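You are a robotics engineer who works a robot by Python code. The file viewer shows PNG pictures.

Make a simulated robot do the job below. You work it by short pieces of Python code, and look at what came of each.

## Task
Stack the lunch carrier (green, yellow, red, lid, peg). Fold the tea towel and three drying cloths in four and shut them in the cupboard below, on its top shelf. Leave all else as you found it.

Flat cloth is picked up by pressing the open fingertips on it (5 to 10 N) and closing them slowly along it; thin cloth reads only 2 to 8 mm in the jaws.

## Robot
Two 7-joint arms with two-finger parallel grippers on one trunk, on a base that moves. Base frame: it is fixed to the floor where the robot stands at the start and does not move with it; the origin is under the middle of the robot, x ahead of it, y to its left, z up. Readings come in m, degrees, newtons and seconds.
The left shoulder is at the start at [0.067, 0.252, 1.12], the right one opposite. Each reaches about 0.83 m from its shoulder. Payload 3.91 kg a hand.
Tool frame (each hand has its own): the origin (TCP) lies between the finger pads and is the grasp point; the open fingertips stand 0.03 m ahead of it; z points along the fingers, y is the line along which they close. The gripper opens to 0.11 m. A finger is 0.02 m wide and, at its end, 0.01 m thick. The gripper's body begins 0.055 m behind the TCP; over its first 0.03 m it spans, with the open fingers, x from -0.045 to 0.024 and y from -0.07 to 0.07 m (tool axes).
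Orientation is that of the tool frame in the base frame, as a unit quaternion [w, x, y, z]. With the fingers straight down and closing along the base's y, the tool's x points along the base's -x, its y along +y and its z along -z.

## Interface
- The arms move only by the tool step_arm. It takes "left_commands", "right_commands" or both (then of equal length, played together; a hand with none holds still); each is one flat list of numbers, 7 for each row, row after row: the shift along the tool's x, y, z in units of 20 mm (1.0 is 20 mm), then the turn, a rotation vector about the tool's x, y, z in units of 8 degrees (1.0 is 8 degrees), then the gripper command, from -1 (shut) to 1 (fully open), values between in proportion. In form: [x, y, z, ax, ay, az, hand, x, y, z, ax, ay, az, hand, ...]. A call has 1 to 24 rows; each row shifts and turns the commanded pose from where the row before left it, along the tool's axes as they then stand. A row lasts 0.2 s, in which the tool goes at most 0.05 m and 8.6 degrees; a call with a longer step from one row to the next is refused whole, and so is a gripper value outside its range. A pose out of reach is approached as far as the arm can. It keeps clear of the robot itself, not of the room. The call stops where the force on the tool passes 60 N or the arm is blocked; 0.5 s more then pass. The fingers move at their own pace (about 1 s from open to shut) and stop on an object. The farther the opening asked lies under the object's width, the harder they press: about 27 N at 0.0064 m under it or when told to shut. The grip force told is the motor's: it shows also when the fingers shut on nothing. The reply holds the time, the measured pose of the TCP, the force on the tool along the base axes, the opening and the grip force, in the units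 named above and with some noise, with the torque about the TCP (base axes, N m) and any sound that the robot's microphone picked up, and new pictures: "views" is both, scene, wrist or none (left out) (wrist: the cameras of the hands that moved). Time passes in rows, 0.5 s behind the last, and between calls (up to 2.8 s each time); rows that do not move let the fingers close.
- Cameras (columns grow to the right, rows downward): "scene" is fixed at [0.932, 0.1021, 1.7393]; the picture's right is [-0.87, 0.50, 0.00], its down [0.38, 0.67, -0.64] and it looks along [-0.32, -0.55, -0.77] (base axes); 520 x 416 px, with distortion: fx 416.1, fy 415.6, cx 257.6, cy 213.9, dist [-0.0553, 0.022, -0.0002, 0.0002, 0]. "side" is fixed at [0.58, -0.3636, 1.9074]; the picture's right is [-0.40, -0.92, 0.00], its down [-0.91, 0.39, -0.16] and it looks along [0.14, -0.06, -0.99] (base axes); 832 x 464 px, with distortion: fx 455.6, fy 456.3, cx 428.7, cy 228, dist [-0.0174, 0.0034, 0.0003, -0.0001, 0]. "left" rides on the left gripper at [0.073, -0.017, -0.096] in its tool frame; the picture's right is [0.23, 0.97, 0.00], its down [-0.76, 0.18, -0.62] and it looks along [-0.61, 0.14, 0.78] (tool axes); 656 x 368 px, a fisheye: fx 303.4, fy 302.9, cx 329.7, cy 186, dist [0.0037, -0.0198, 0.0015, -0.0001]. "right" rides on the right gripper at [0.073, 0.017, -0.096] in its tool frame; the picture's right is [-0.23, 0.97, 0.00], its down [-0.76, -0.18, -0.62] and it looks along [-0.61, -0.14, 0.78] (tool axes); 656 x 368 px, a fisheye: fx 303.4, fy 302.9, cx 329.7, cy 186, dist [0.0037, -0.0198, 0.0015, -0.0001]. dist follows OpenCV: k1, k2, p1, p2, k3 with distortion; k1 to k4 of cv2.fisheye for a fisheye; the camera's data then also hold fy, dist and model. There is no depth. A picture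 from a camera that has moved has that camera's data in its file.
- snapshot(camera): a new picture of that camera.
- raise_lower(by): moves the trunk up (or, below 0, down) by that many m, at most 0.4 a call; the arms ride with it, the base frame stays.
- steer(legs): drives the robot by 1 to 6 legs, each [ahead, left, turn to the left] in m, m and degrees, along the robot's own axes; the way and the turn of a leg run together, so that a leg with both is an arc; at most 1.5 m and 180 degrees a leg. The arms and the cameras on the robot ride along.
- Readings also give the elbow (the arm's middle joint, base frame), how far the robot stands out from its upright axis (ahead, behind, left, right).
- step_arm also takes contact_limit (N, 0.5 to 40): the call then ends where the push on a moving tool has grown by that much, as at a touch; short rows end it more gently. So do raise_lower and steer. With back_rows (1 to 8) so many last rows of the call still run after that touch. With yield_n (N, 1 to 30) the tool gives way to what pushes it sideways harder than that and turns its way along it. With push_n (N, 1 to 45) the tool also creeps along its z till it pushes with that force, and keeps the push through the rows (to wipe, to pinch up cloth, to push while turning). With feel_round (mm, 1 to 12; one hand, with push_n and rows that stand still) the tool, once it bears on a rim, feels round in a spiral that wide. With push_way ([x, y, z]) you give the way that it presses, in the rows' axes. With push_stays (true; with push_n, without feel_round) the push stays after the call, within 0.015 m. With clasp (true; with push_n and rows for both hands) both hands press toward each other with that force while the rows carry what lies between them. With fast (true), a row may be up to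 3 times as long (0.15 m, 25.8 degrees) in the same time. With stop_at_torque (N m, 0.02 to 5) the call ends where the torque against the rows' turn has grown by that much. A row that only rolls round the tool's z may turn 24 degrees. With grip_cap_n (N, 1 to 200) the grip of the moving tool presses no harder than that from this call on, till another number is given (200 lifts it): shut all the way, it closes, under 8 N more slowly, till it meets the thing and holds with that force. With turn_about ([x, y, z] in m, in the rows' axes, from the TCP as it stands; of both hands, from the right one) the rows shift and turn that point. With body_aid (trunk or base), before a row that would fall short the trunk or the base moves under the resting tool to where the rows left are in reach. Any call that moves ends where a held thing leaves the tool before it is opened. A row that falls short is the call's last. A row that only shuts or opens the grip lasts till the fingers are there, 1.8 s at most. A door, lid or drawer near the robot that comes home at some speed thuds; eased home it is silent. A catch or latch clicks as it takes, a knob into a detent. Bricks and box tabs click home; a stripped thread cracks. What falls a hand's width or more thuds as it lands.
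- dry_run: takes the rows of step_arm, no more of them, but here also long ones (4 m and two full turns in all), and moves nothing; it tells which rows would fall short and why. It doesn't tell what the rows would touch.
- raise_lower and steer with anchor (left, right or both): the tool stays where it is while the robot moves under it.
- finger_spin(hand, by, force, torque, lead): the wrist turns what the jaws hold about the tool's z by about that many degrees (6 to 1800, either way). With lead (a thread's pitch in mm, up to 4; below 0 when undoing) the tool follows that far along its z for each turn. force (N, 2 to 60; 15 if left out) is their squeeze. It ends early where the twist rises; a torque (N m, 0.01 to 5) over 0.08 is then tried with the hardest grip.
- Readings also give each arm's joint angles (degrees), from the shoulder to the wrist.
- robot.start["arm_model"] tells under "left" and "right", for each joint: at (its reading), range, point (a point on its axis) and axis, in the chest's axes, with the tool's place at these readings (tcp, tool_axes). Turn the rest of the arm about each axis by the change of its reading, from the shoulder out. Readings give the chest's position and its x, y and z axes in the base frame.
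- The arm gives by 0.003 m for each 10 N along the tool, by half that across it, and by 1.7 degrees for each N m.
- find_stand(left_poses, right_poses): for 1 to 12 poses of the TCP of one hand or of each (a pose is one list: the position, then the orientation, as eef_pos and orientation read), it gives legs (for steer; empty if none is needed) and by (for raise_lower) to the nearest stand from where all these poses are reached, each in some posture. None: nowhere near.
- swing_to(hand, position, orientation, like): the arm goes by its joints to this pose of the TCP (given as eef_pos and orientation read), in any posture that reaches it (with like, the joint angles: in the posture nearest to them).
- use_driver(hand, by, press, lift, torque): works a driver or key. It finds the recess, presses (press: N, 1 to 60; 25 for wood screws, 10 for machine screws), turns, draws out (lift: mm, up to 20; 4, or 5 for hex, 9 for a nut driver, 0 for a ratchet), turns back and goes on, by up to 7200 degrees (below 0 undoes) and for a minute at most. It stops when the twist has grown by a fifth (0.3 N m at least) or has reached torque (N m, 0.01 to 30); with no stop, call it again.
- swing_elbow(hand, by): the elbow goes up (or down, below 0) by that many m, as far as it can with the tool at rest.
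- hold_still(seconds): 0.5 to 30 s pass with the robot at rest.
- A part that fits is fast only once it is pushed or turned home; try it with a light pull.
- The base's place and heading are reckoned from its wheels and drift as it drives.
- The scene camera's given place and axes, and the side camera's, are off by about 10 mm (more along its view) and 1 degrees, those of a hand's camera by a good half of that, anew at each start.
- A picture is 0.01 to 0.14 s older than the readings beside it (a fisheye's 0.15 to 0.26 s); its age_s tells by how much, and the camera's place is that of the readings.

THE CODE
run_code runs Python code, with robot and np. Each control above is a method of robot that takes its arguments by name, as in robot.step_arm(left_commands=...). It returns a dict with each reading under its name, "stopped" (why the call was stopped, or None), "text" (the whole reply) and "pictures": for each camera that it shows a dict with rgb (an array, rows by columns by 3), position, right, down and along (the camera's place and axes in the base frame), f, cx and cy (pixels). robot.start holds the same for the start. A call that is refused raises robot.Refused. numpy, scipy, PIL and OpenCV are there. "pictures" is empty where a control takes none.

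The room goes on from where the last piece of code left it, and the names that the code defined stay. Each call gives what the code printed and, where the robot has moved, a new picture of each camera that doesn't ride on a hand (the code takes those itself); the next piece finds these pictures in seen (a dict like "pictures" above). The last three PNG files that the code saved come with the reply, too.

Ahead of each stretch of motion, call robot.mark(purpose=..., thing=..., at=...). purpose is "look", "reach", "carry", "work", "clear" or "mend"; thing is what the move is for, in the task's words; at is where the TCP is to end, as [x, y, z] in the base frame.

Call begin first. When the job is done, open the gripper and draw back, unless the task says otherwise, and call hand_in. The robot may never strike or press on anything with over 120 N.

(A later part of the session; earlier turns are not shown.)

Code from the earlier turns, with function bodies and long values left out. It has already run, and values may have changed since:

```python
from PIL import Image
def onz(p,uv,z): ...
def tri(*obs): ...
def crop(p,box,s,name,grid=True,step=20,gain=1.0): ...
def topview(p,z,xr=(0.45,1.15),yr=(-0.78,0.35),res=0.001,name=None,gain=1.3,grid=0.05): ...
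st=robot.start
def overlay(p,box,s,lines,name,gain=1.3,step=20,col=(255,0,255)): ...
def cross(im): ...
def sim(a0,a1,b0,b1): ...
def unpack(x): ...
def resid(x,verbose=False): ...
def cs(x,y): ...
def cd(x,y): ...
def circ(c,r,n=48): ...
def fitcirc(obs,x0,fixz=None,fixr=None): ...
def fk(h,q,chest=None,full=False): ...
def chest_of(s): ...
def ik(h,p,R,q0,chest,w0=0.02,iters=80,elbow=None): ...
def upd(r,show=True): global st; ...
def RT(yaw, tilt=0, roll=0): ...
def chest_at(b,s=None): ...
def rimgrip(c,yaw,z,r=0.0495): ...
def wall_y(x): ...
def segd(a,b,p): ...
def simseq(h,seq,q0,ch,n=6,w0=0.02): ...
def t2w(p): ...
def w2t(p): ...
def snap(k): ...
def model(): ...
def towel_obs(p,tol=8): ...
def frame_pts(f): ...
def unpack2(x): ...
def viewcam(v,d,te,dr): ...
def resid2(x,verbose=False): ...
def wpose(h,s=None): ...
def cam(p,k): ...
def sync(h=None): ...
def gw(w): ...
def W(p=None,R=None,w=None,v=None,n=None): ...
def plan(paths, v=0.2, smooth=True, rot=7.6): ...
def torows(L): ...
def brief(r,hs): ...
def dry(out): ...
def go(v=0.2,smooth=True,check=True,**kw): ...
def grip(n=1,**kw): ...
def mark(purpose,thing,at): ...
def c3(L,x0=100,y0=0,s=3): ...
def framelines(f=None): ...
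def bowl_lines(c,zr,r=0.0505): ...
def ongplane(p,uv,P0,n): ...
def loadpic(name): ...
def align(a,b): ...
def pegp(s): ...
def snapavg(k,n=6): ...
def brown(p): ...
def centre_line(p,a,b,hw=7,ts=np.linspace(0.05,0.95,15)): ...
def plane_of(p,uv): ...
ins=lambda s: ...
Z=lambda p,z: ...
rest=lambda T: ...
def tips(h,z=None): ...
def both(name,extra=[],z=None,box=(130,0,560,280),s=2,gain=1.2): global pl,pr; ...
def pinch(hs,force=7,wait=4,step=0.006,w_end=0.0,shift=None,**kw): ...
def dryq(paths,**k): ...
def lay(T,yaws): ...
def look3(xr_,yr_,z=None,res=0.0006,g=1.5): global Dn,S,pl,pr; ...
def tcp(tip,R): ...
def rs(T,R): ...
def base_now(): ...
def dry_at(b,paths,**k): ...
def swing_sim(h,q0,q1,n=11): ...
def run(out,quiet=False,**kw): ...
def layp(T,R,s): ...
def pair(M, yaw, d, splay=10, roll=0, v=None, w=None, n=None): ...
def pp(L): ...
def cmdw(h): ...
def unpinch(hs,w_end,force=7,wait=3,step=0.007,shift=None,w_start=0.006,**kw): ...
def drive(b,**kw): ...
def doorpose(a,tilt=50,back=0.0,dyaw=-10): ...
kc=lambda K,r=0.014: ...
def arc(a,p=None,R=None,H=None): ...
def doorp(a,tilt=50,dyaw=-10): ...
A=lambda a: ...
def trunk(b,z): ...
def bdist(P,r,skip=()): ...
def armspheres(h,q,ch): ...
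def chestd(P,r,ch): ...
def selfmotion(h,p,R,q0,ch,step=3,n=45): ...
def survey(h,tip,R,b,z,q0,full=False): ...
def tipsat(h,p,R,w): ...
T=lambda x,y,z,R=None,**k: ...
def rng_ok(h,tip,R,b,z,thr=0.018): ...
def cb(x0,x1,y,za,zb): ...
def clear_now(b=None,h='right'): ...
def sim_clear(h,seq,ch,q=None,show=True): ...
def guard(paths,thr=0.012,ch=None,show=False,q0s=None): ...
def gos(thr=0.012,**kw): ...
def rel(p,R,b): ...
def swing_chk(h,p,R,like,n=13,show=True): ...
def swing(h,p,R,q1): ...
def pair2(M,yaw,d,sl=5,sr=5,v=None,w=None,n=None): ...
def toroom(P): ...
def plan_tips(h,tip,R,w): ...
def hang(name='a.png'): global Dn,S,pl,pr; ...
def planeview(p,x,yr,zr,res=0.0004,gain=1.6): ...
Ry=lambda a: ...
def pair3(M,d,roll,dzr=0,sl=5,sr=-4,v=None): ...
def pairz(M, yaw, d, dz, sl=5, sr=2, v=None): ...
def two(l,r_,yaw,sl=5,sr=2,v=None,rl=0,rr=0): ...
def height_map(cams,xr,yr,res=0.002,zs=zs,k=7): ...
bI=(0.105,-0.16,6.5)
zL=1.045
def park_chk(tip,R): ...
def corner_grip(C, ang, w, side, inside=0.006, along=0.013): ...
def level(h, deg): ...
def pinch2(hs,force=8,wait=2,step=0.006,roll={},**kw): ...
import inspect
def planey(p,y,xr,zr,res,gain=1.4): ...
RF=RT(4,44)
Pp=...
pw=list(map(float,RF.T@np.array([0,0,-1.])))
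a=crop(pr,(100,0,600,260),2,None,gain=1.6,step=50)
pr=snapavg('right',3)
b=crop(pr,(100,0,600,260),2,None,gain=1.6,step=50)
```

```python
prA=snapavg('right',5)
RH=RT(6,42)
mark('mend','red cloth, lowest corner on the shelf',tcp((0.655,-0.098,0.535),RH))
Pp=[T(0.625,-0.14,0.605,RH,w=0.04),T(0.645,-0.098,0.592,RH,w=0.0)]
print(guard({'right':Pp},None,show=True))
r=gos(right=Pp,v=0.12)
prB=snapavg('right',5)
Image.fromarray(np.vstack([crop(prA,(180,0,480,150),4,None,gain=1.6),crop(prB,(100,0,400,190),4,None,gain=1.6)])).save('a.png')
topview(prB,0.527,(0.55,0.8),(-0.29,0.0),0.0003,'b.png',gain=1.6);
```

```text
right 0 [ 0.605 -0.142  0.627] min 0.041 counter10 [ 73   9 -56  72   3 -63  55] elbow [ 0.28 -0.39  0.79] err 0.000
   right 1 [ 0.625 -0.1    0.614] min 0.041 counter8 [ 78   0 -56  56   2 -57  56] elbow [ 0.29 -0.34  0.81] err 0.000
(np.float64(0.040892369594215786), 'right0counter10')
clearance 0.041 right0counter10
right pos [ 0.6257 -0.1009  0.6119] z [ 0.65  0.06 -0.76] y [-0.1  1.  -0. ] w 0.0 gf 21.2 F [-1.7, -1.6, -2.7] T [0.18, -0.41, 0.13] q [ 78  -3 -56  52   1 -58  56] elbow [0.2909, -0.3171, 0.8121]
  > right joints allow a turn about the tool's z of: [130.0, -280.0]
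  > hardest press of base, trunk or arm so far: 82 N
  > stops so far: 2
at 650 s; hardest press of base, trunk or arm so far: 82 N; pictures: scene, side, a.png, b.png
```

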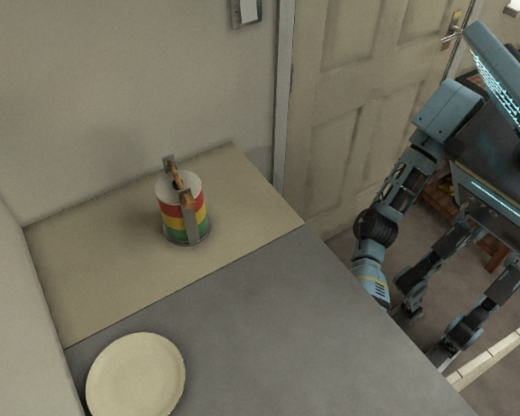

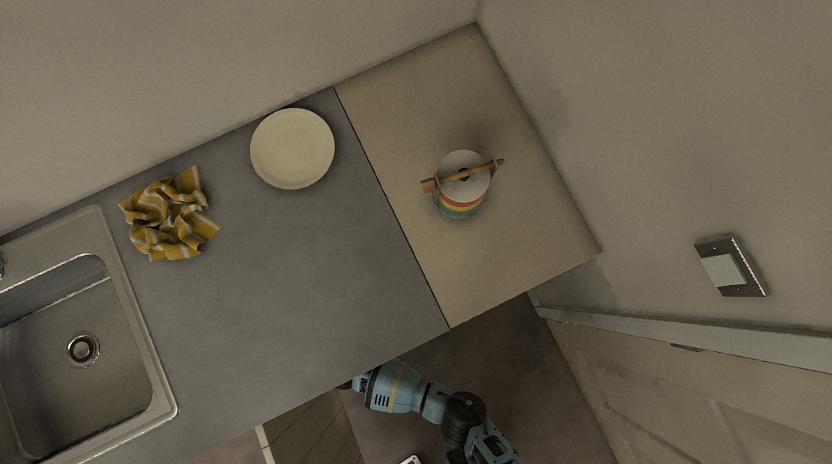

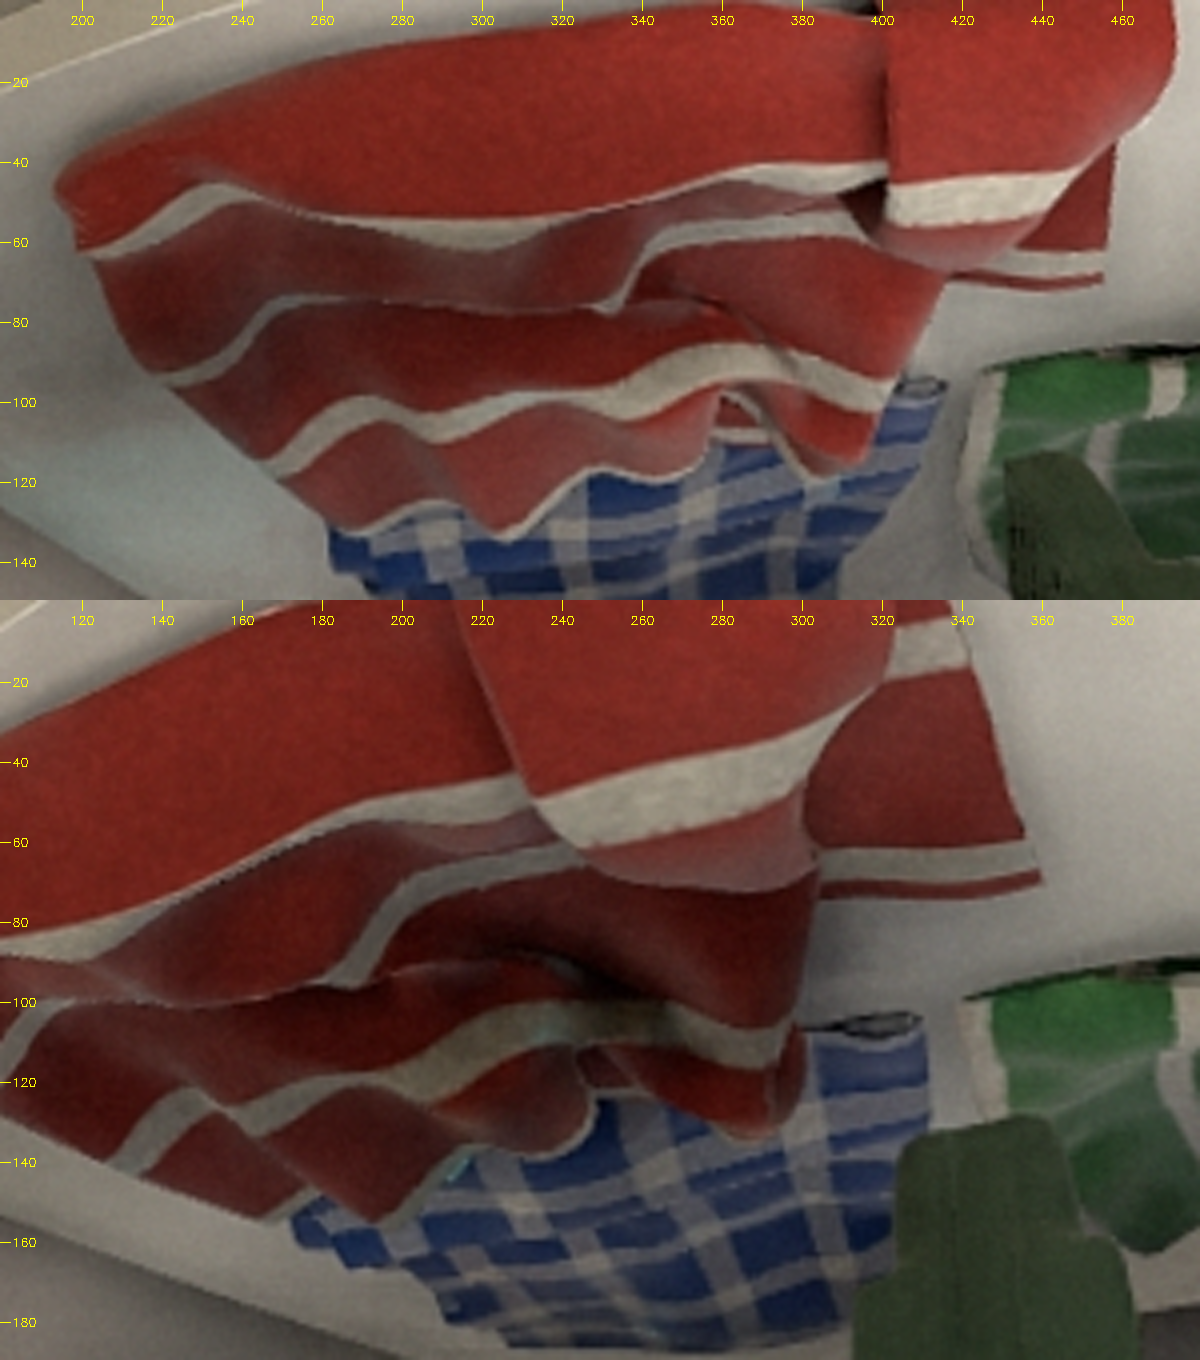

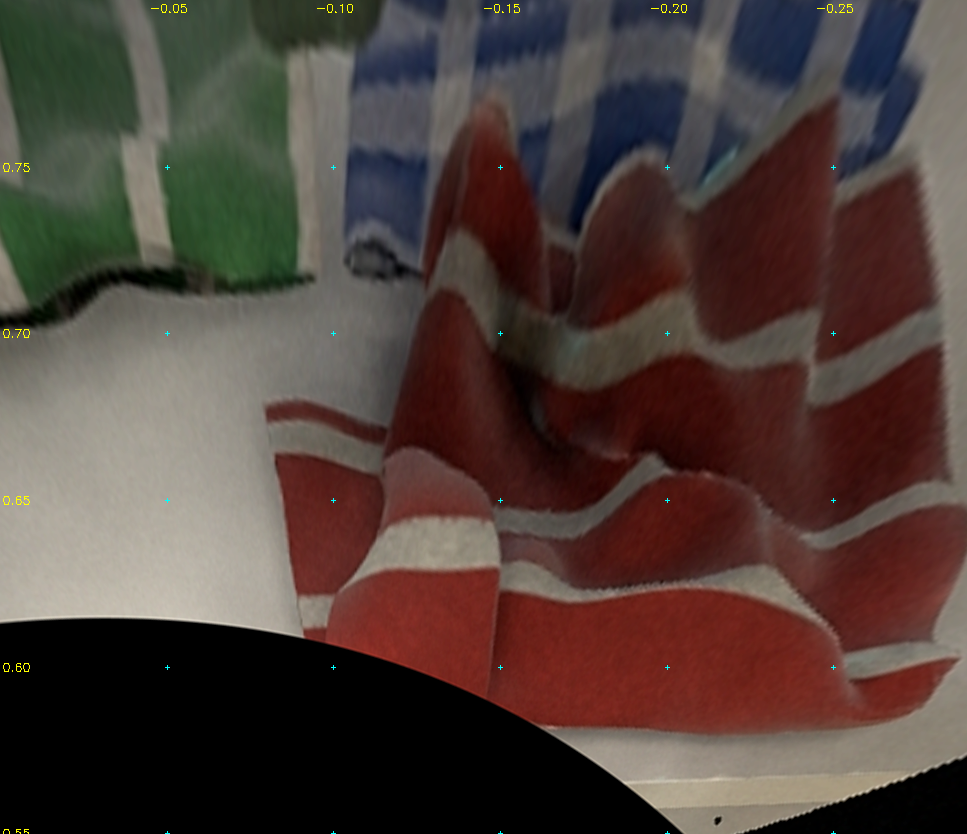

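```python
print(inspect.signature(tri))
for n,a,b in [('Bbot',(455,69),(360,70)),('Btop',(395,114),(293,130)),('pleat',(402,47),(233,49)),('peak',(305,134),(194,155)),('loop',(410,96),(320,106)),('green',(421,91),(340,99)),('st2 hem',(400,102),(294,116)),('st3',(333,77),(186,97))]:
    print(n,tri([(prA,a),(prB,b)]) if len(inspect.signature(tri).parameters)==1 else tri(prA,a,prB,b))
```

```text
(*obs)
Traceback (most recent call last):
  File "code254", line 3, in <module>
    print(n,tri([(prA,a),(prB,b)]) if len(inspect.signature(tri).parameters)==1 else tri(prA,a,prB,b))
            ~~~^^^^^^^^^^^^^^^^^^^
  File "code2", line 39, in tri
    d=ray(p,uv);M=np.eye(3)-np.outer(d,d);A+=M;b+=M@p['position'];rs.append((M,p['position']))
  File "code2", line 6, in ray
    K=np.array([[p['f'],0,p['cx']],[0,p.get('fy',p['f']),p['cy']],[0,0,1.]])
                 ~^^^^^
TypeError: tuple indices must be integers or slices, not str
at 650 s; hardest press of base, trunk or arm so far: 82 N; pictures: none, as the robot has not moved
```

```python
for n,a,b in [('Bbot',(455,69),(360,70)),('Btop',(395,114),(293,130)),('pleat',(402,47),(233,49)),('peak',(305,134),(194,155)),('loop',(410,96),(320,106)),('green',(421,91),(340,99)),('st2 hem',(400,102),(294,116)),('st3',(333,77),(186,97))]:
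    print(n,tri((prA,a),(prB,b)))
```

```text
Bbot (array([ 0.6726, -0.0802,  0.531 ]), [0.0007, 0.0007])
Btop (array([ 0.7124, -0.1338,  0.5487]), [0.001, 0.001])
pleat (array([ 0.6071, -0.1413,  0.5483]), [0.0016, 0.0016])
peak (array([ 0.7135, -0.2179,  0.5523]), [0.0018, 0.0018])
loop (array([ 0.7256, -0.1114,  0.5263]), [0.0009, 0.0009])
green (array([ 0.7402, -0.0938,  0.5154]), [0.0007, 0.0007])
st2 hem (array([ 0.6983, -0.1298,  0.5439]), [0.0009, 0.0009])
st3 (array([ 0.6425, -0.185 ,  0.5422]), [0.0007, 0.0007])
at 650 s; hardest press of base, trunk or arm so far: 82 N; pictures: none, as the robot has not moved
```

```python
r=gos(right=[T(0.664,-0.093,0.555,RH,v=0.08),T(0.666,-0.093,0.533,RH,v=0.05)])
pr=snapavg('right',2); a=crop(pr,(100,0,600,260),2,None,gain=1.6,step=50)
pw=list(map(float,RH.T@np.array([0,0,-1.])))
out=plan({'right':[T(0.666,-0.093,0.533,RH,n=5),T(0.690,-0.099,0.533,RH,v=0.03),T(0.704,-0.113,0.533,RH,v=0.03)]},smooth=False)
r=run(out,push_n=5,push_way=pw)
pr=snapavg('right',2); b=crop(pr,(100,0,600,260),2,None,gain=1.6,step=50)
Image.fromarray(np.vstack([a,b])).save('a.png')
```

```text
clearance 0.046 right0counter8
Traceback (most recent call last):
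  File "code256", line 1, in <module>
    r=gos(right=[T(0.664,-0.093,0.555,RH,v=0.08),T(0.666,-0.093,0.533,RH,v=0.05)])
  File "code130", line 18, in gos
    r=go(**kw)
  File "code17", line 84, in go
    if 'would fall short' in t: raise RuntimeError(t)
                                ^^^^^^^^^^^^^^^^^^^^^
RuntimeError: right hand would fall short: row 7 (row 7: the arm is stretched; short by 0.004 m and 0.0 degrees; the last pose is in reach with the trunk moved by -0.1 m; with body_aid the robot looks for a place from which the rows are in reach)
at 650 s; hardest press of base, trunk or arm so far: 82 N; pictures: scene, side
```

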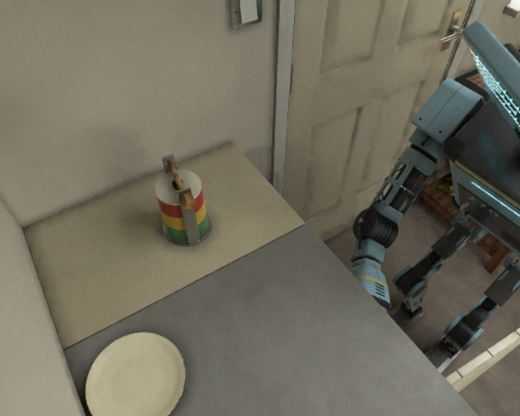

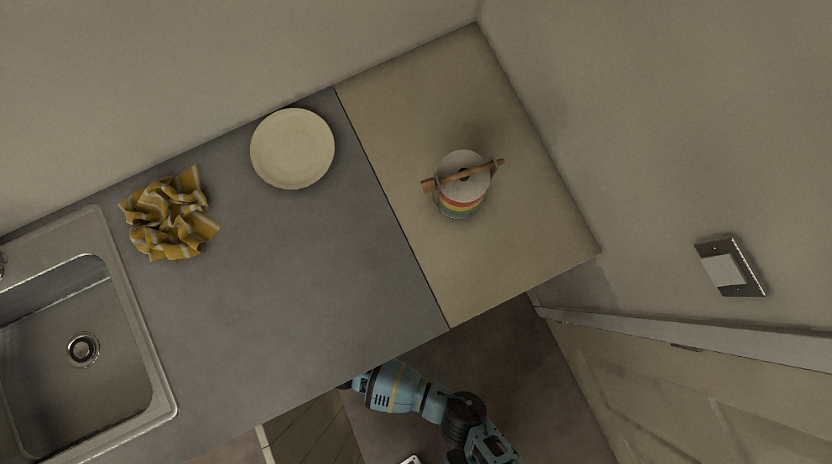

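```python
print(bI,base_now())
b2=(0.012,-0.160,6.6)
print(clear_now(b2,'left'),clear_now(b2,'right'))
print(dry_at(b2,{'right':[T(0.664,-0.093,0.555,RH),T(0.666,-0.093,0.530,RH),T(0.706,-0.113,0.530,RH)]}))
for tip in [(0.645,-0.098,0.592),(0.666,-0.093,0.533),(0.704,-0.113,0.533)]: print(rng_ok('right',tip,RH,b2,zL))
print(st['text'][-900:] if 'text' in st else [k for k in st])
```

```text
(0.105, -0.16, 6.5) [-0.0497 -0.1636  6.6303]
((np.float64(0.07692867438964696), 'door0'), array([0.222, 0.389, 0.993])) ((np.float64(0.02366637173798712), 'counter7'), array([ 0.356, -0.33 ,  0.811]))
every row is in reach
best 0.049 counter7 j3 -87..-31 j2 8..-10 j4 72 elbow [ 0.39 -0.39  0.84]..[ 0.26 -0.31  0.75]
best 0.049 shelf11 j3 -114..-27 j2 -1..-13 j4 52 elbow [ 0.4  -0.33  0.87]..[ 0.28 -0.29  0.76]
best 0.038 shelf11 j3 -109..-9 j2 -1..-18 j4 43 elbow [ 0.4  -0.33  0.87]..[ 0.3  -0.27  0.78]
[0.1, -1.1, 0.1]
left_torque: [0.12, 0.01, 0.04]
left_gripper_width: 0.0384
left_finger_force: 0.0
left_joint angles: [104.4, 56.8, -32.7, 112.2, 108.7, -105.9, -21.3]
left_elbow: [0.155, 0.4008, 0.994]
right_eef_pos: [0.6224, -0.0828, 0.6139]
right_orientation: [0.349, -0.048, 0.936, 0.017]
right_ft_force: [-1.7, -1.6, -2.7]
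right_torque: [0.18, -0.41, 0.13]
right_gripper_width: 0.0
right_finger_force: 21.2
right_joint angles: [78.5, -3.3, -55.6, 52.1, 1.1, -57.6, 55.5]
right_elbow: [0.2909, -0.3171, 0.8121]
right joints allow a turn about the tool's z of: [130.0, -280.0]
trunk travel left (down, up): [-0.295, 0.219]
robot x, y, heading: [-0.0531, -0.1481, 6.8]
stands out: [0.71, 0.32, 0.6, 0.32]
chest position: [0.0076, -0.141, 1.046]
chest axes: [[0.8251, 0.0965, -0.5568], [-0.1161, 0.9932, 0.0], [0.553, 0.0646, 0.8307]]
hardest press of base, trunk or arm so far: 82 N
stops so far: 2
at 650 s; hardest press of base, trunk or arm so far: 82 N; pictures: scene, side
```

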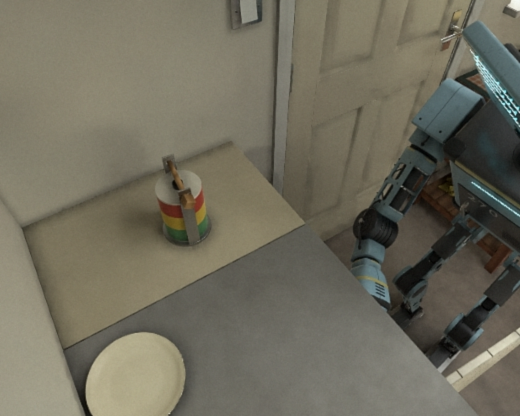

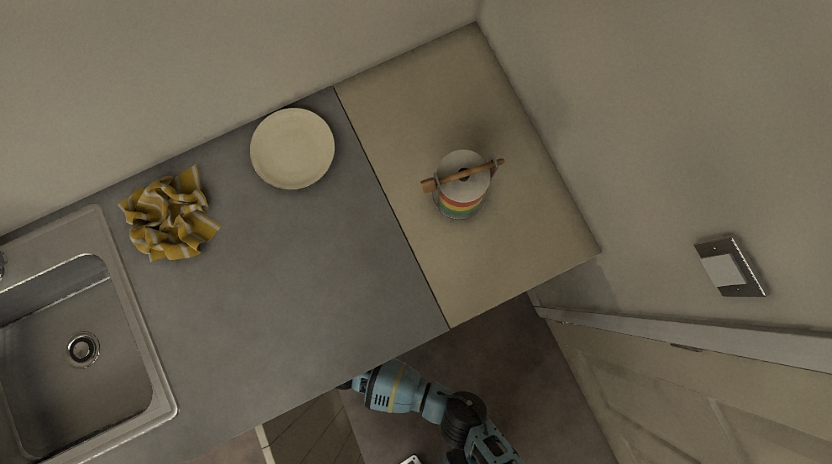

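```python
r=drive(b2,anchor='right'); assert 'leant' not in r['text']
brief(r,['right']); print(clear_now(None,'right'),clear_now(None,'left'))
r=gos(right=[T(0.664,-0.093,0.555,RH,v=0.08),T(0.666,-0.093,0.533,RH,v=0.05)])
pr=snapavg('right',2); a=crop(pr,(100,0,600,260),2,None,gain=1.6,step=50)
pw=list(map(float,RH.T@np.array([0,0,-1.])))
out=plan({'right':[T(0.666,-0.093,0.533,RH,n=5),T(0.690,-0.099,0.533,RH,v=0.03),T(0.704,-0.113,0.533,RH,v=0.03)]},smooth=False)
r=run(out,push_n=5,push_way=pw)
pr=snapavg('right',2); b=crop(pr,(100,0,600,260),2,None,gain=1.6,step=50)
Image.fromarray(np.vstack([a,b])).save('a.png')
```

```text
stopped None base [ 0.0095 -0.1617  6.5303]
  > hardest press of base, trunk or arm so far: 82 N
  > stops so far: 2
right pos [ 0.6248 -0.1006  0.6124] z [ 0.65  0.06 -0.76] y [-0.1   0.99 -0.  ] w 0.0 gf 21.5 F [-1.5, -1.6, -3.0] T [0.18, -0.41, 0.14] q [ 71   3 -58  72  -2 -68  60] elbow [0.325, -0.3501, 0.7779]
  > hardest press of base, trunk or arm so far: 82 N
  > stops so far: 2
((np.float64(0.04252166327497603), 'counter8'), array([ 0.328, -0.367,  0.777])) ((np.float64(0.07633129788713477), 'door0'), array([0.222, 0.389, 0.993]))
clearance 0.049 right1shelf12
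right pos [ 0.6456 -0.0952  0.5561] z [ 0.66  0.08 -0.74] y [-0.11  0.99  0.  ] w 0.0 gf 21.6 F [-1.6, -1.8, -1.4] T [0.18, -0.43, 0.14] q [ 72  -3 -58  53  -6 -53  62] elbow [0.325, -0.319, 0.7831]
  > right joints allow a turn about the tool's z of: [110.0, -290.0]
  > hardest press of base, trunk or arm so far: 82 N
  > stops so far: 2
right pos [ 0.6845 -0.1129  0.5558] z [ 0.67  0.07 -0.74] y [-0.1   0.99  0.  ] w 0.0 gf 20.7 F [-3.1, -0.8, 4.3] T [0.21, -0.49, 0.15] q [ 76  -5 -56  42  -3 -46  59] elbow [0.3421, -0.306, 0.8031]
  > right joints allow a turn about the tool's z of: [130.0, -280.0]
  > hardest press of base, trunk or arm so far: 82 N
  > stops so far: 2
at 657 s; hardest press of base, trunk or arm so far: 82 N; pictures: scene, side, a.png
```

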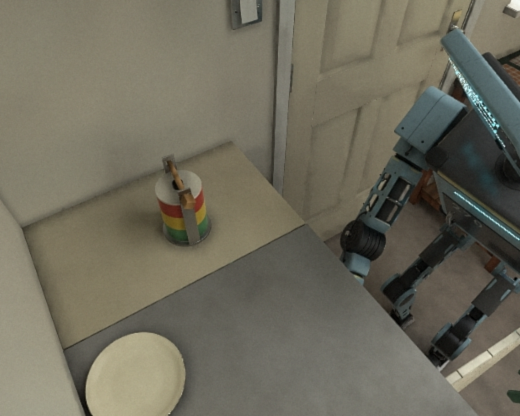

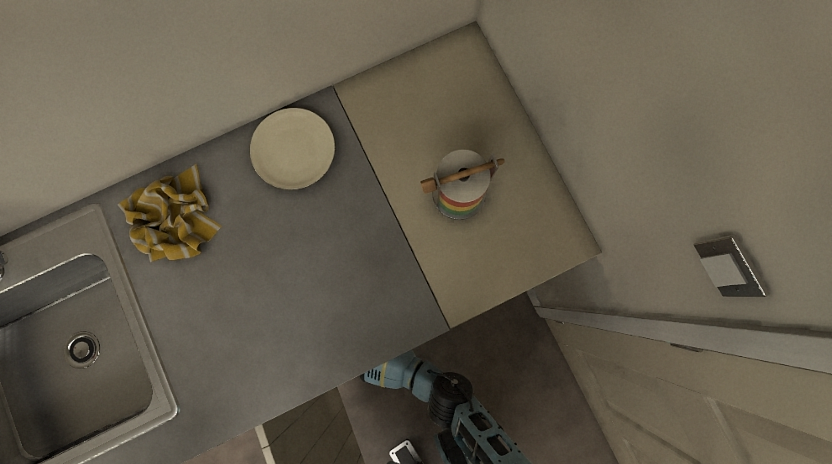

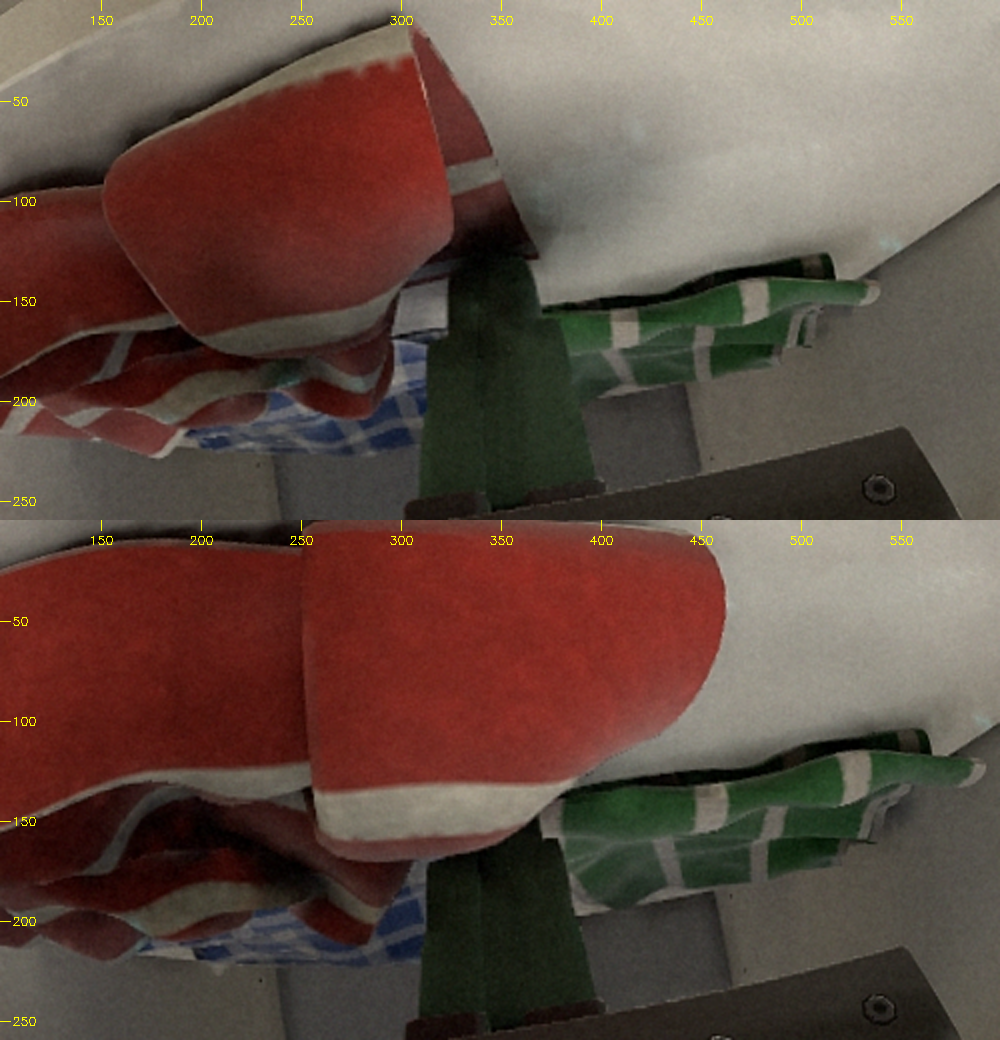

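```python
mark('clear','folded red cloth',tcp((0.385,-0.12,0.62),RT(16,40)))
r=gos(right=[T(0.698,-0.108,0.562,RH,v=0.07),T(0.645,-0.10,0.594,RH)],v=0.12)
prB=snapavg('right',5)
Image.fromarray(crop(prB,(60,0,400,190),4,None,gain=1.6)).save('a.png')
topview(prB,0.527,(0.55,0.8),(-0.29,0.0),0.0003,'b.png',gain=1.6);
```

```text
clearance 0.046 right1counter8
right pos [ 0.6242 -0.1043  0.6149] z [ 0.67  0.07 -0.74] y [-0.1   0.99 -0.  ] w 0.0 gf 21.2 F [-1.5, -1.6, -3.0] T [0.18, -0.41, 0.14] q [ 69   3 -56  73  -5 -68  58] elbow [0.318, -0.3521, 0.771]
  > right joints allow a turn about the tool's z of: [100.0, -290.0]
  > hardest press of base, trunk or arm so far: 82 N
  > stops so far: 2
at 659 s; hardest press of base, trunk or arm so far: 82 N; pictures: scene, side, a.png, b.png
```

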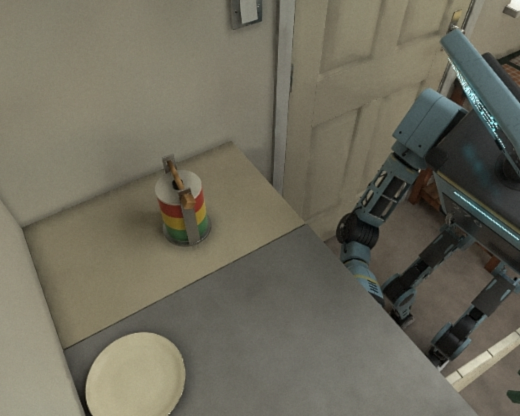

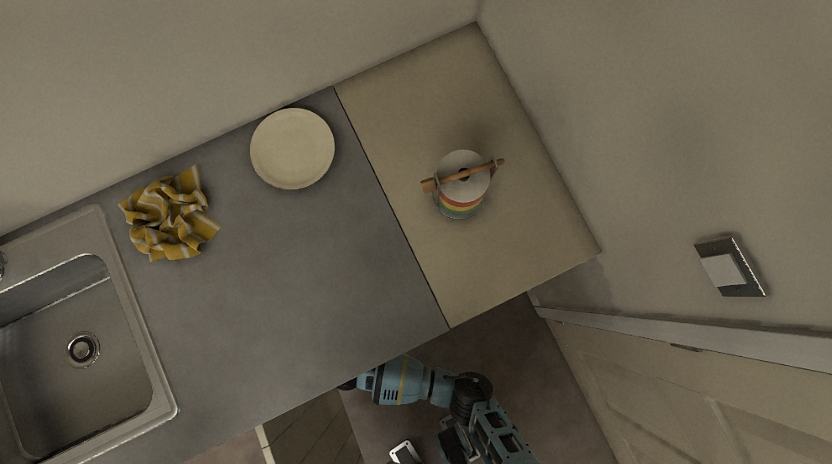

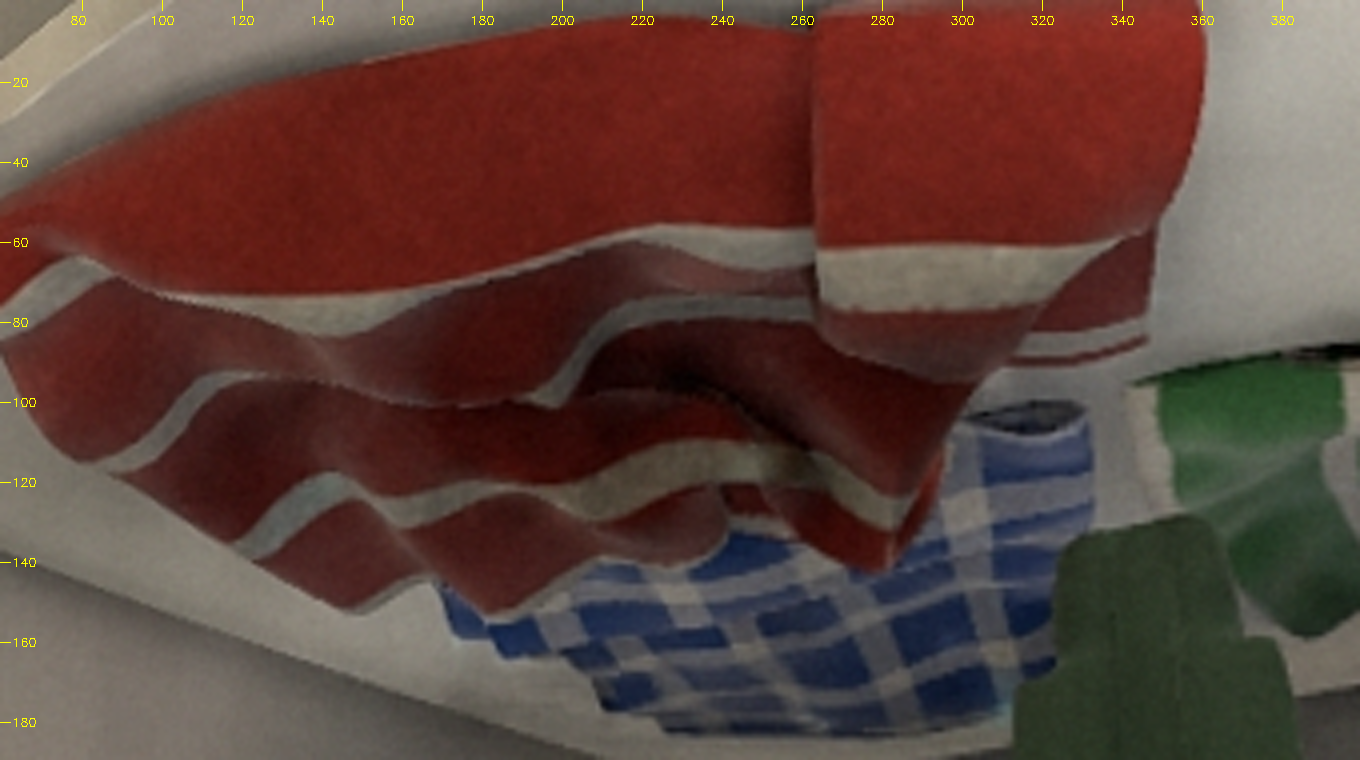

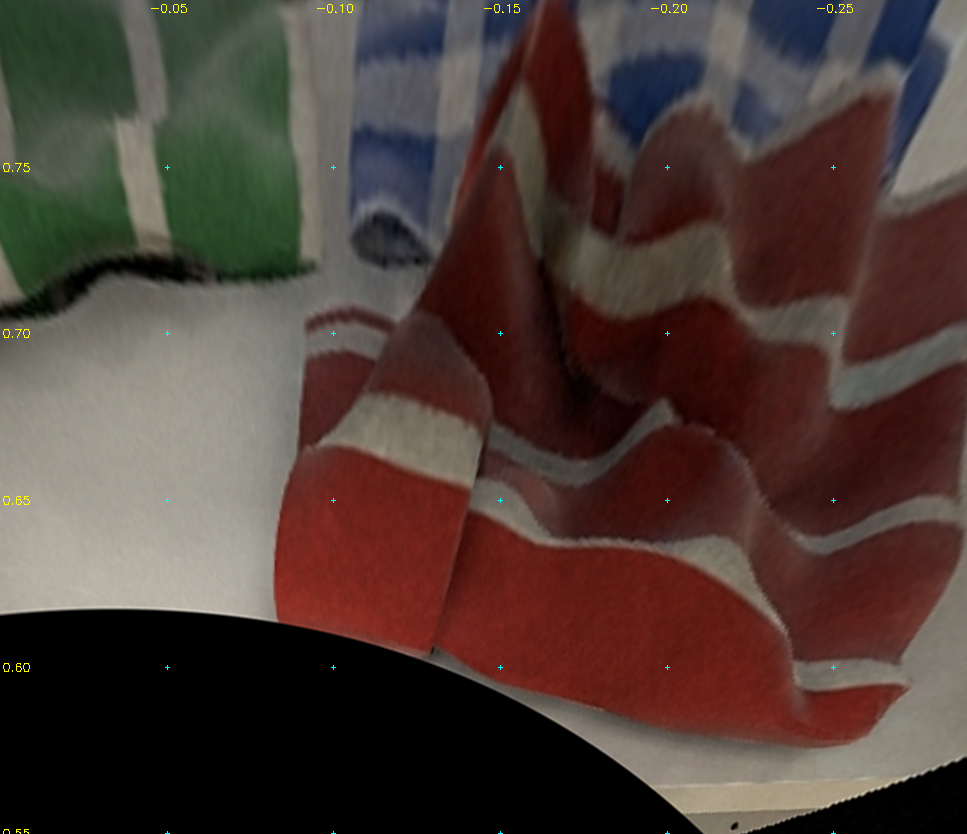

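```python
RG=RT(-4,43)
Pp=[T(0.65,-0.15,0.598,RT(2,43),w=0.05),T(0.655,-0.196,0.578,RG,w=0.074),T(0.660,-0.197,0.541,RG,w=0.074,v=0.07)]
print(guard({'right':Pp},None,show=True)); print(dryq({'right':Pp}))
mark('mend','red cloth, to fold it anew',tcp((0.660,-0.197,0.541),RG))
r=gos(right=Pp,v=0.12)
pw=list(map(float,RG.T@np.array([0,0,-1.])))
pr=snapavg('right',2); a=crop(pr,(100,0,600,260),2,None,gain=1.6,step=50)
r=pinch(['right'],7,step=0.008,push_way=pw)
pr=snapavg('right',2); b=crop(pr,(100,0,600,260),2,None,gain=1.6,step=50)
Image.fromarray(np.vstack([a,b])).save('a.png')
```

```text
right 0 [ 0.63  -0.151  0.62 ] min 0.048 counter8 [ 66  10 -53  81  -4 -69  59] elbow [ 0.31 -0.4   0.76] err 0.000
   right 1 [ 0.635 -0.195  0.6  ] min 0.046 rwall8 [ 64  13 -51  80  -6 -68  63] elbow [ 0.3  -0.42  0.76] err 0.000
   right 2 [ 0.64  -0.196  0.563] min 0.046 rwall8 [ 64  11 -52  72  -8 -61  65] elbow [ 0.3  -0.41  0.76] err 0.000
(np.float64(0.04586779682003013), 'right2rwall8')
every row is in reach
clearance 0.046 right2rwall8
right pos [ 0.6394 -0.1984  0.561 ] z [ 0.68 -0.05 -0.73] y [ 0.07  1.   -0.  ] w 0.0741 gf 0.2 F [-1.6, -2.0, -3.0] T [0.18, -0.43, 0.2] q [ 65  10 -53  71  -9 -62  66] elbow [0.3029, -0.395, 0.7592]
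  > right joints allow a turn about the tool's z of: [130.0, -300.0]
  > hardest press of base, trunk or arm so far: 82 N
  > stops so far: 2
right pos [ 0.6401 -0.1968  0.5575] z [ 0.69 -0.04 -0.72] y [0.07 1.   0.  ] w 0.0071 gf 19.0 F [-2.4, -1.8, 8.2] T [0.1, -0.56, 0.16] q [ 64   9 -53  70 -10 -61  66] elbow [0.301, -0.3931, 0.7569]
  > left_mean force: [-0.25, -1.09, -0.11]
  > right_mean force: [-1.97, -2.44, 6.36]
  > right joints allow a turn about the tool's z of: [130.0, -300.0]
  > hardest press of base, trunk or arm so far: 82 N
  > stops so far: 2
at 666 s; hardest press of base, trunk or arm so far: 82 N; pictures: scene, side, a.png
```

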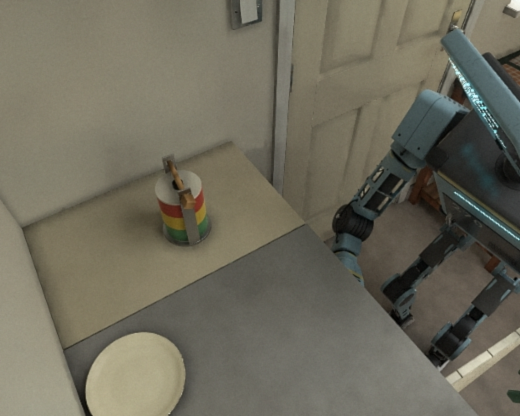

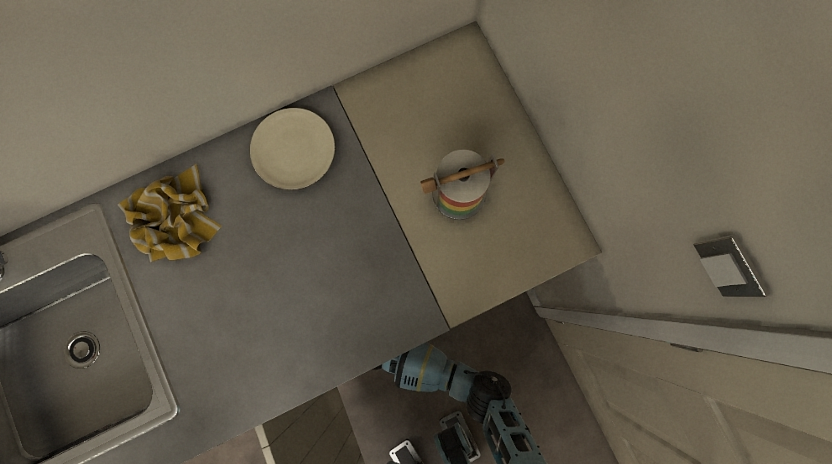

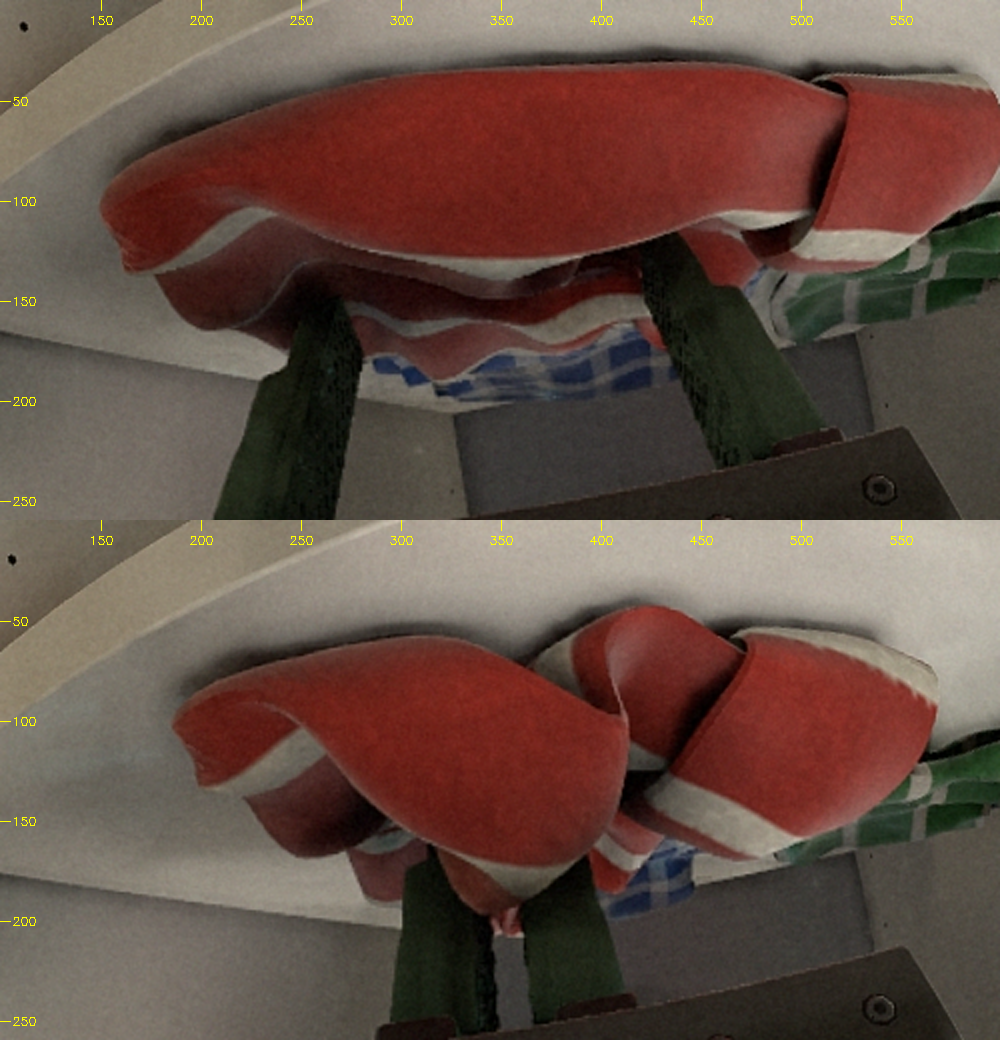

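```python
mark('mend','red cloth back to the counter',tcp((0.64,-0.17,0.93),RT(0,42)))
Pp=[T(0.655,-0.195,0.575,RG,v=0.07),T(0.62,-0.17,0.612,RT(2,46)),T(0.50,-0.13,0.625,RT(10,45)),T(0.375,-0.11,0.635,RT(15,42))]
print(guard({'right':Pp},None,show=True)); print(dryq({'right':Pp}))
r=gos(right=Pp,v=0.16)
pr=snapavg('right',3)
Image.fromarray(crop(pr,(0,0,656,300),2,None,gain=1.6,step=50)).save('a.png')
```

```text
right 0 [ 0.635 -0.194  0.597] min 0.047 rwall8 [ 64  13 -51  79  -6 -68  63] elbow [ 0.3  -0.42  0.76] err 0.000
   right 1 [ 0.598 -0.171  0.633] min 0.049 counter10 [ 62  16 -54  92  -8 -72  61] elbow [ 0.29 -0.43  0.75] err 0.000
   right 2 [ 0.479 -0.134  0.646] min 0.055 counter10 [ 53  17 -61 111 -13 -82  60] elbow [ 0.24 -0.44  0.73] err 0.000
   right 3 [ 0.356 -0.115  0.657] min 0.115 door13 [ 45  16 -71 124 -22 -92  60] elbow [ 0.19 -0.44  0.71] err 0.000
(np.float64(0.0468742073382656), 'right0rwall8')
every row is in reach
clearance 0.047 right0rwall8
right pos [ 0.3554 -0.1161  0.6583] z [ 0.64  0.17 -0.75] y [-0.26  0.97 -0.  ] w 0.007 gf 18.9 F [-1.9, -1.3, -3.2] T [0.19, -0.43, 0.04] q [ 46  13 -72 122 -22 -94  60] elbow [0.196, -0.424, 0.7129]
  > right joints allow a turn about the tool's z of: [90.0, -270.0]
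  > hardest press of base, trunk or arm so far: 82 N
  > stops so far: 2
at 670 s; hardest press of base, trunk or arm so far: 82 N; pictures: scene, side, a.png
```

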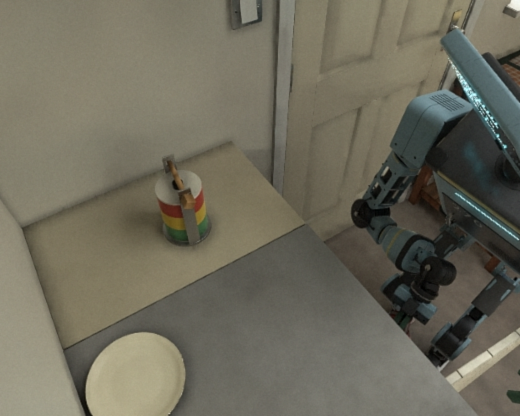

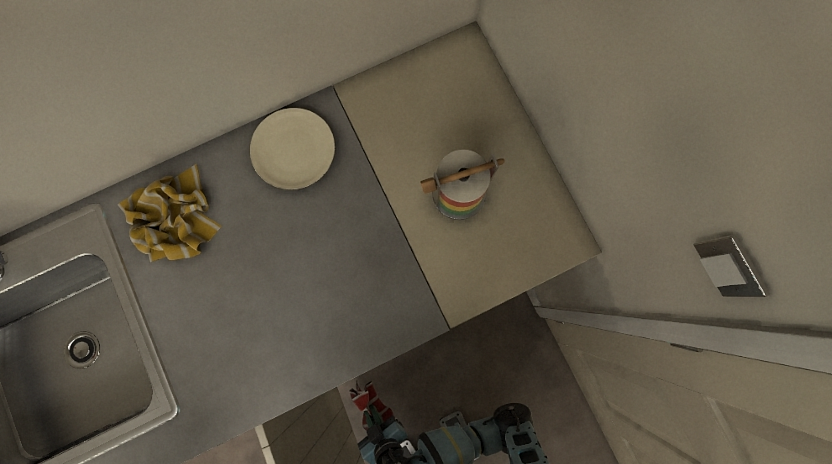

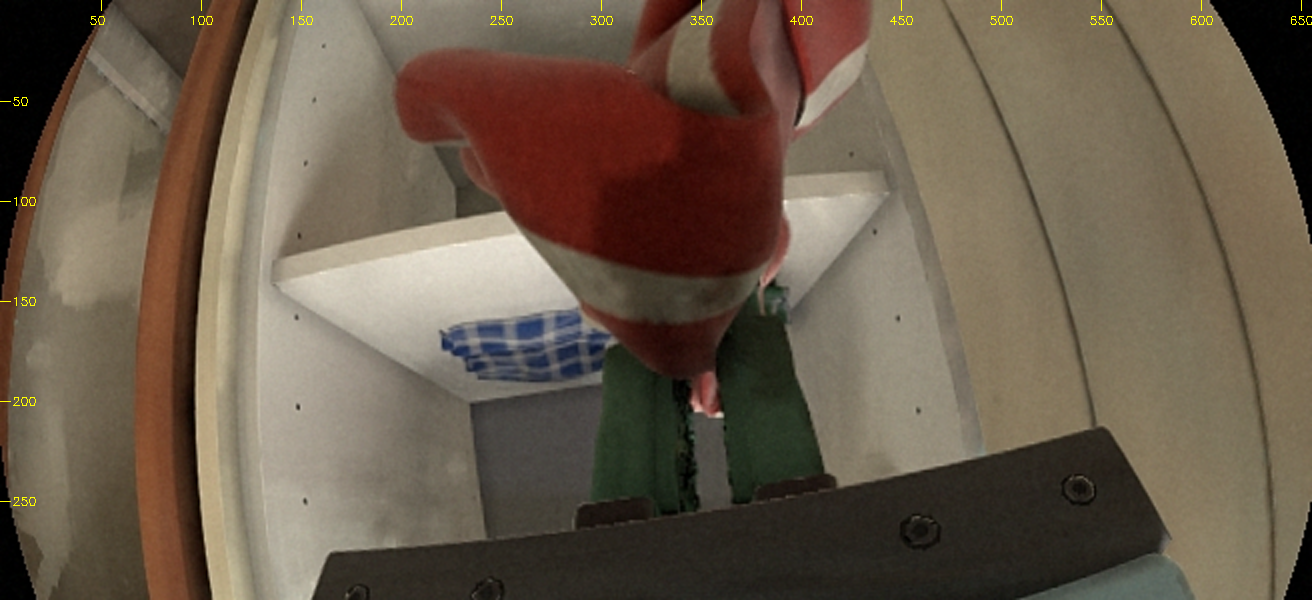

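```python
r=robot.raise_lower(by=float(1.212-chest_of(st)[0][2])); upd(r,False); sync(); brief(r,['left','right']); print(r['stopped'],'leant' in r['text'],chest_of(st)[0])
print(clear_now(None,'left'),clear_now(None,'right'))
Pp=[T(0.385,-0.12,0.93,RT(10,42)),T(0.43,-0.13,1.035,RT(6,42))]
print(guard({'right':Pp},None,show=True)); print(dryq({'right':Pp}))
q1,d=swing_chk('right',tcp((0.42,-0.12,1.035),RT(6,42)),RT(6,42),[116,14,-98,124,55,-100,117])
```

```text
left pos [0.429  0.1621 1.1996] z [ 0.14 -0.45 -0.88] y [0.96 0.29 0.  ] w 0.0384 gf 0.0 F [-0.7, -0.5, -0.3] T [0.04, -0.09, 0.08] q [  88   49  -30  104  101 -111  -25] elbow [0.209, 0.3771, 1.149]
right pos [ 0.3556 -0.1156  0.8235] z [ 0.64  0.17 -0.75] y [-0.26  0.97 -0.  ] w 0.007 gf 18.6 F [-1.9, -1.6, -2.9] T [0.21, -0.42, 0.06] q [ 38  14 -72 117 -15 -92  64] elbow [0.1989, -0.429, 0.8979]
  > hardest press of base, trunk or arm so far: 82 N
  > stops so far: 2
None False [ 0.0266 -0.1418  1.2125]
((np.float64(0.25109840190098265), 'door0'), array([0.215, 0.361, 1.149])) ((np.float64(0.11567974568980854), 'door13'), array([ 0.201, -0.445,  0.898]))
   right 0 [ 0.365 -0.123  0.952] min 0.113 door13 [  45    9  -64  132  -10 -115   57] elbow [ 0.24 -0.4   0.91] err 0.000
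   right 1 [ 0.41  -0.132  1.057] min 0.166 counter14 [  34  -23  -37  131  -38 -115   11] elbow [ 0.16 -0.23  0.92] err 0.004
(np.float64(0.11310819171200148), 'right0door13')
every row is in reach
  0.00 [ 0.352 -0.098  0.825] [ 0.64  0.17 -0.75] elbow [ 0.2  -0.43  0.9 ] 0.097 counter15
  0.08 [ 0.364 -0.084  0.849] [ 0.63  0.22 -0.74] elbow [ 0.23 -0.42  0.91] 0.076 counter15
  0.17 [ 0.373 -0.072  0.872] [ 0.62  0.26 -0.74] elbow [ 0.26 -0.42  0.93] 0.060 counter15
  0.25 [ 0.38  -0.063  0.895] [ 0.62  0.29 -0.73] elbow [ 0.29 -0.41  0.95] 0.052 counter15
  0.33 [ 0.385 -0.056  0.916] [ 0.61  0.31 -0.73] elbow [ 0.32 -0.41  0.98] 0.048 counter15
  0.42 [ 0.388 -0.052  0.937] [ 0.6   0.32 -0.73] elbow [ 0.34 -0.41  1.01] 0.046 counter15
  0.50 [ 0.39  -0.052  0.956] [ 0.6   0.32 -0.74] elbow [ 0.36 -0.4   1.04] 0.050 counter15
  0.58 [ 0.391 -0.054  0.975] [ 0.6   0.3  -0.74] elbow [ 0.38 -0.4   1.07] 0.057 counter15
  0.67 [ 0.392 -0.059  0.992] [ 0.6   0.28 -0.75] elbow [ 0.39 -0.4   1.1 ] 0.067 counter15
  0.75 [ 0.393 -0.067  1.009] [ 0.61  0.24 -0.76] elbow [ 0.4  -0.39  1.14] 0.079 counter15
  0.83 [ 0.394 -0.077  1.025] [ 0.62  0.19 -0.76] elbow [ 0.41 -0.39  1.18] 0.091 counter15
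  0.92 [ 0.396 -0.09   1.042] [ 0.64  0.14 -0.75] elbow [ 0.41 -0.39  1.21] 0.104 counter15
  1.00 [ 0.397 -0.105  1.059] [ 0.67  0.07 -0.74] elbow [ 0.41 -0.39  1.25] 0.119 counter15
right q1 [ 117.   12.  -97.  128.   55. -100.  116.] err 0.0000 worst 0.046 counter15
at 673 s; hardest press of base, trunk or arm so far: 82 N; pictures: scene, side
```

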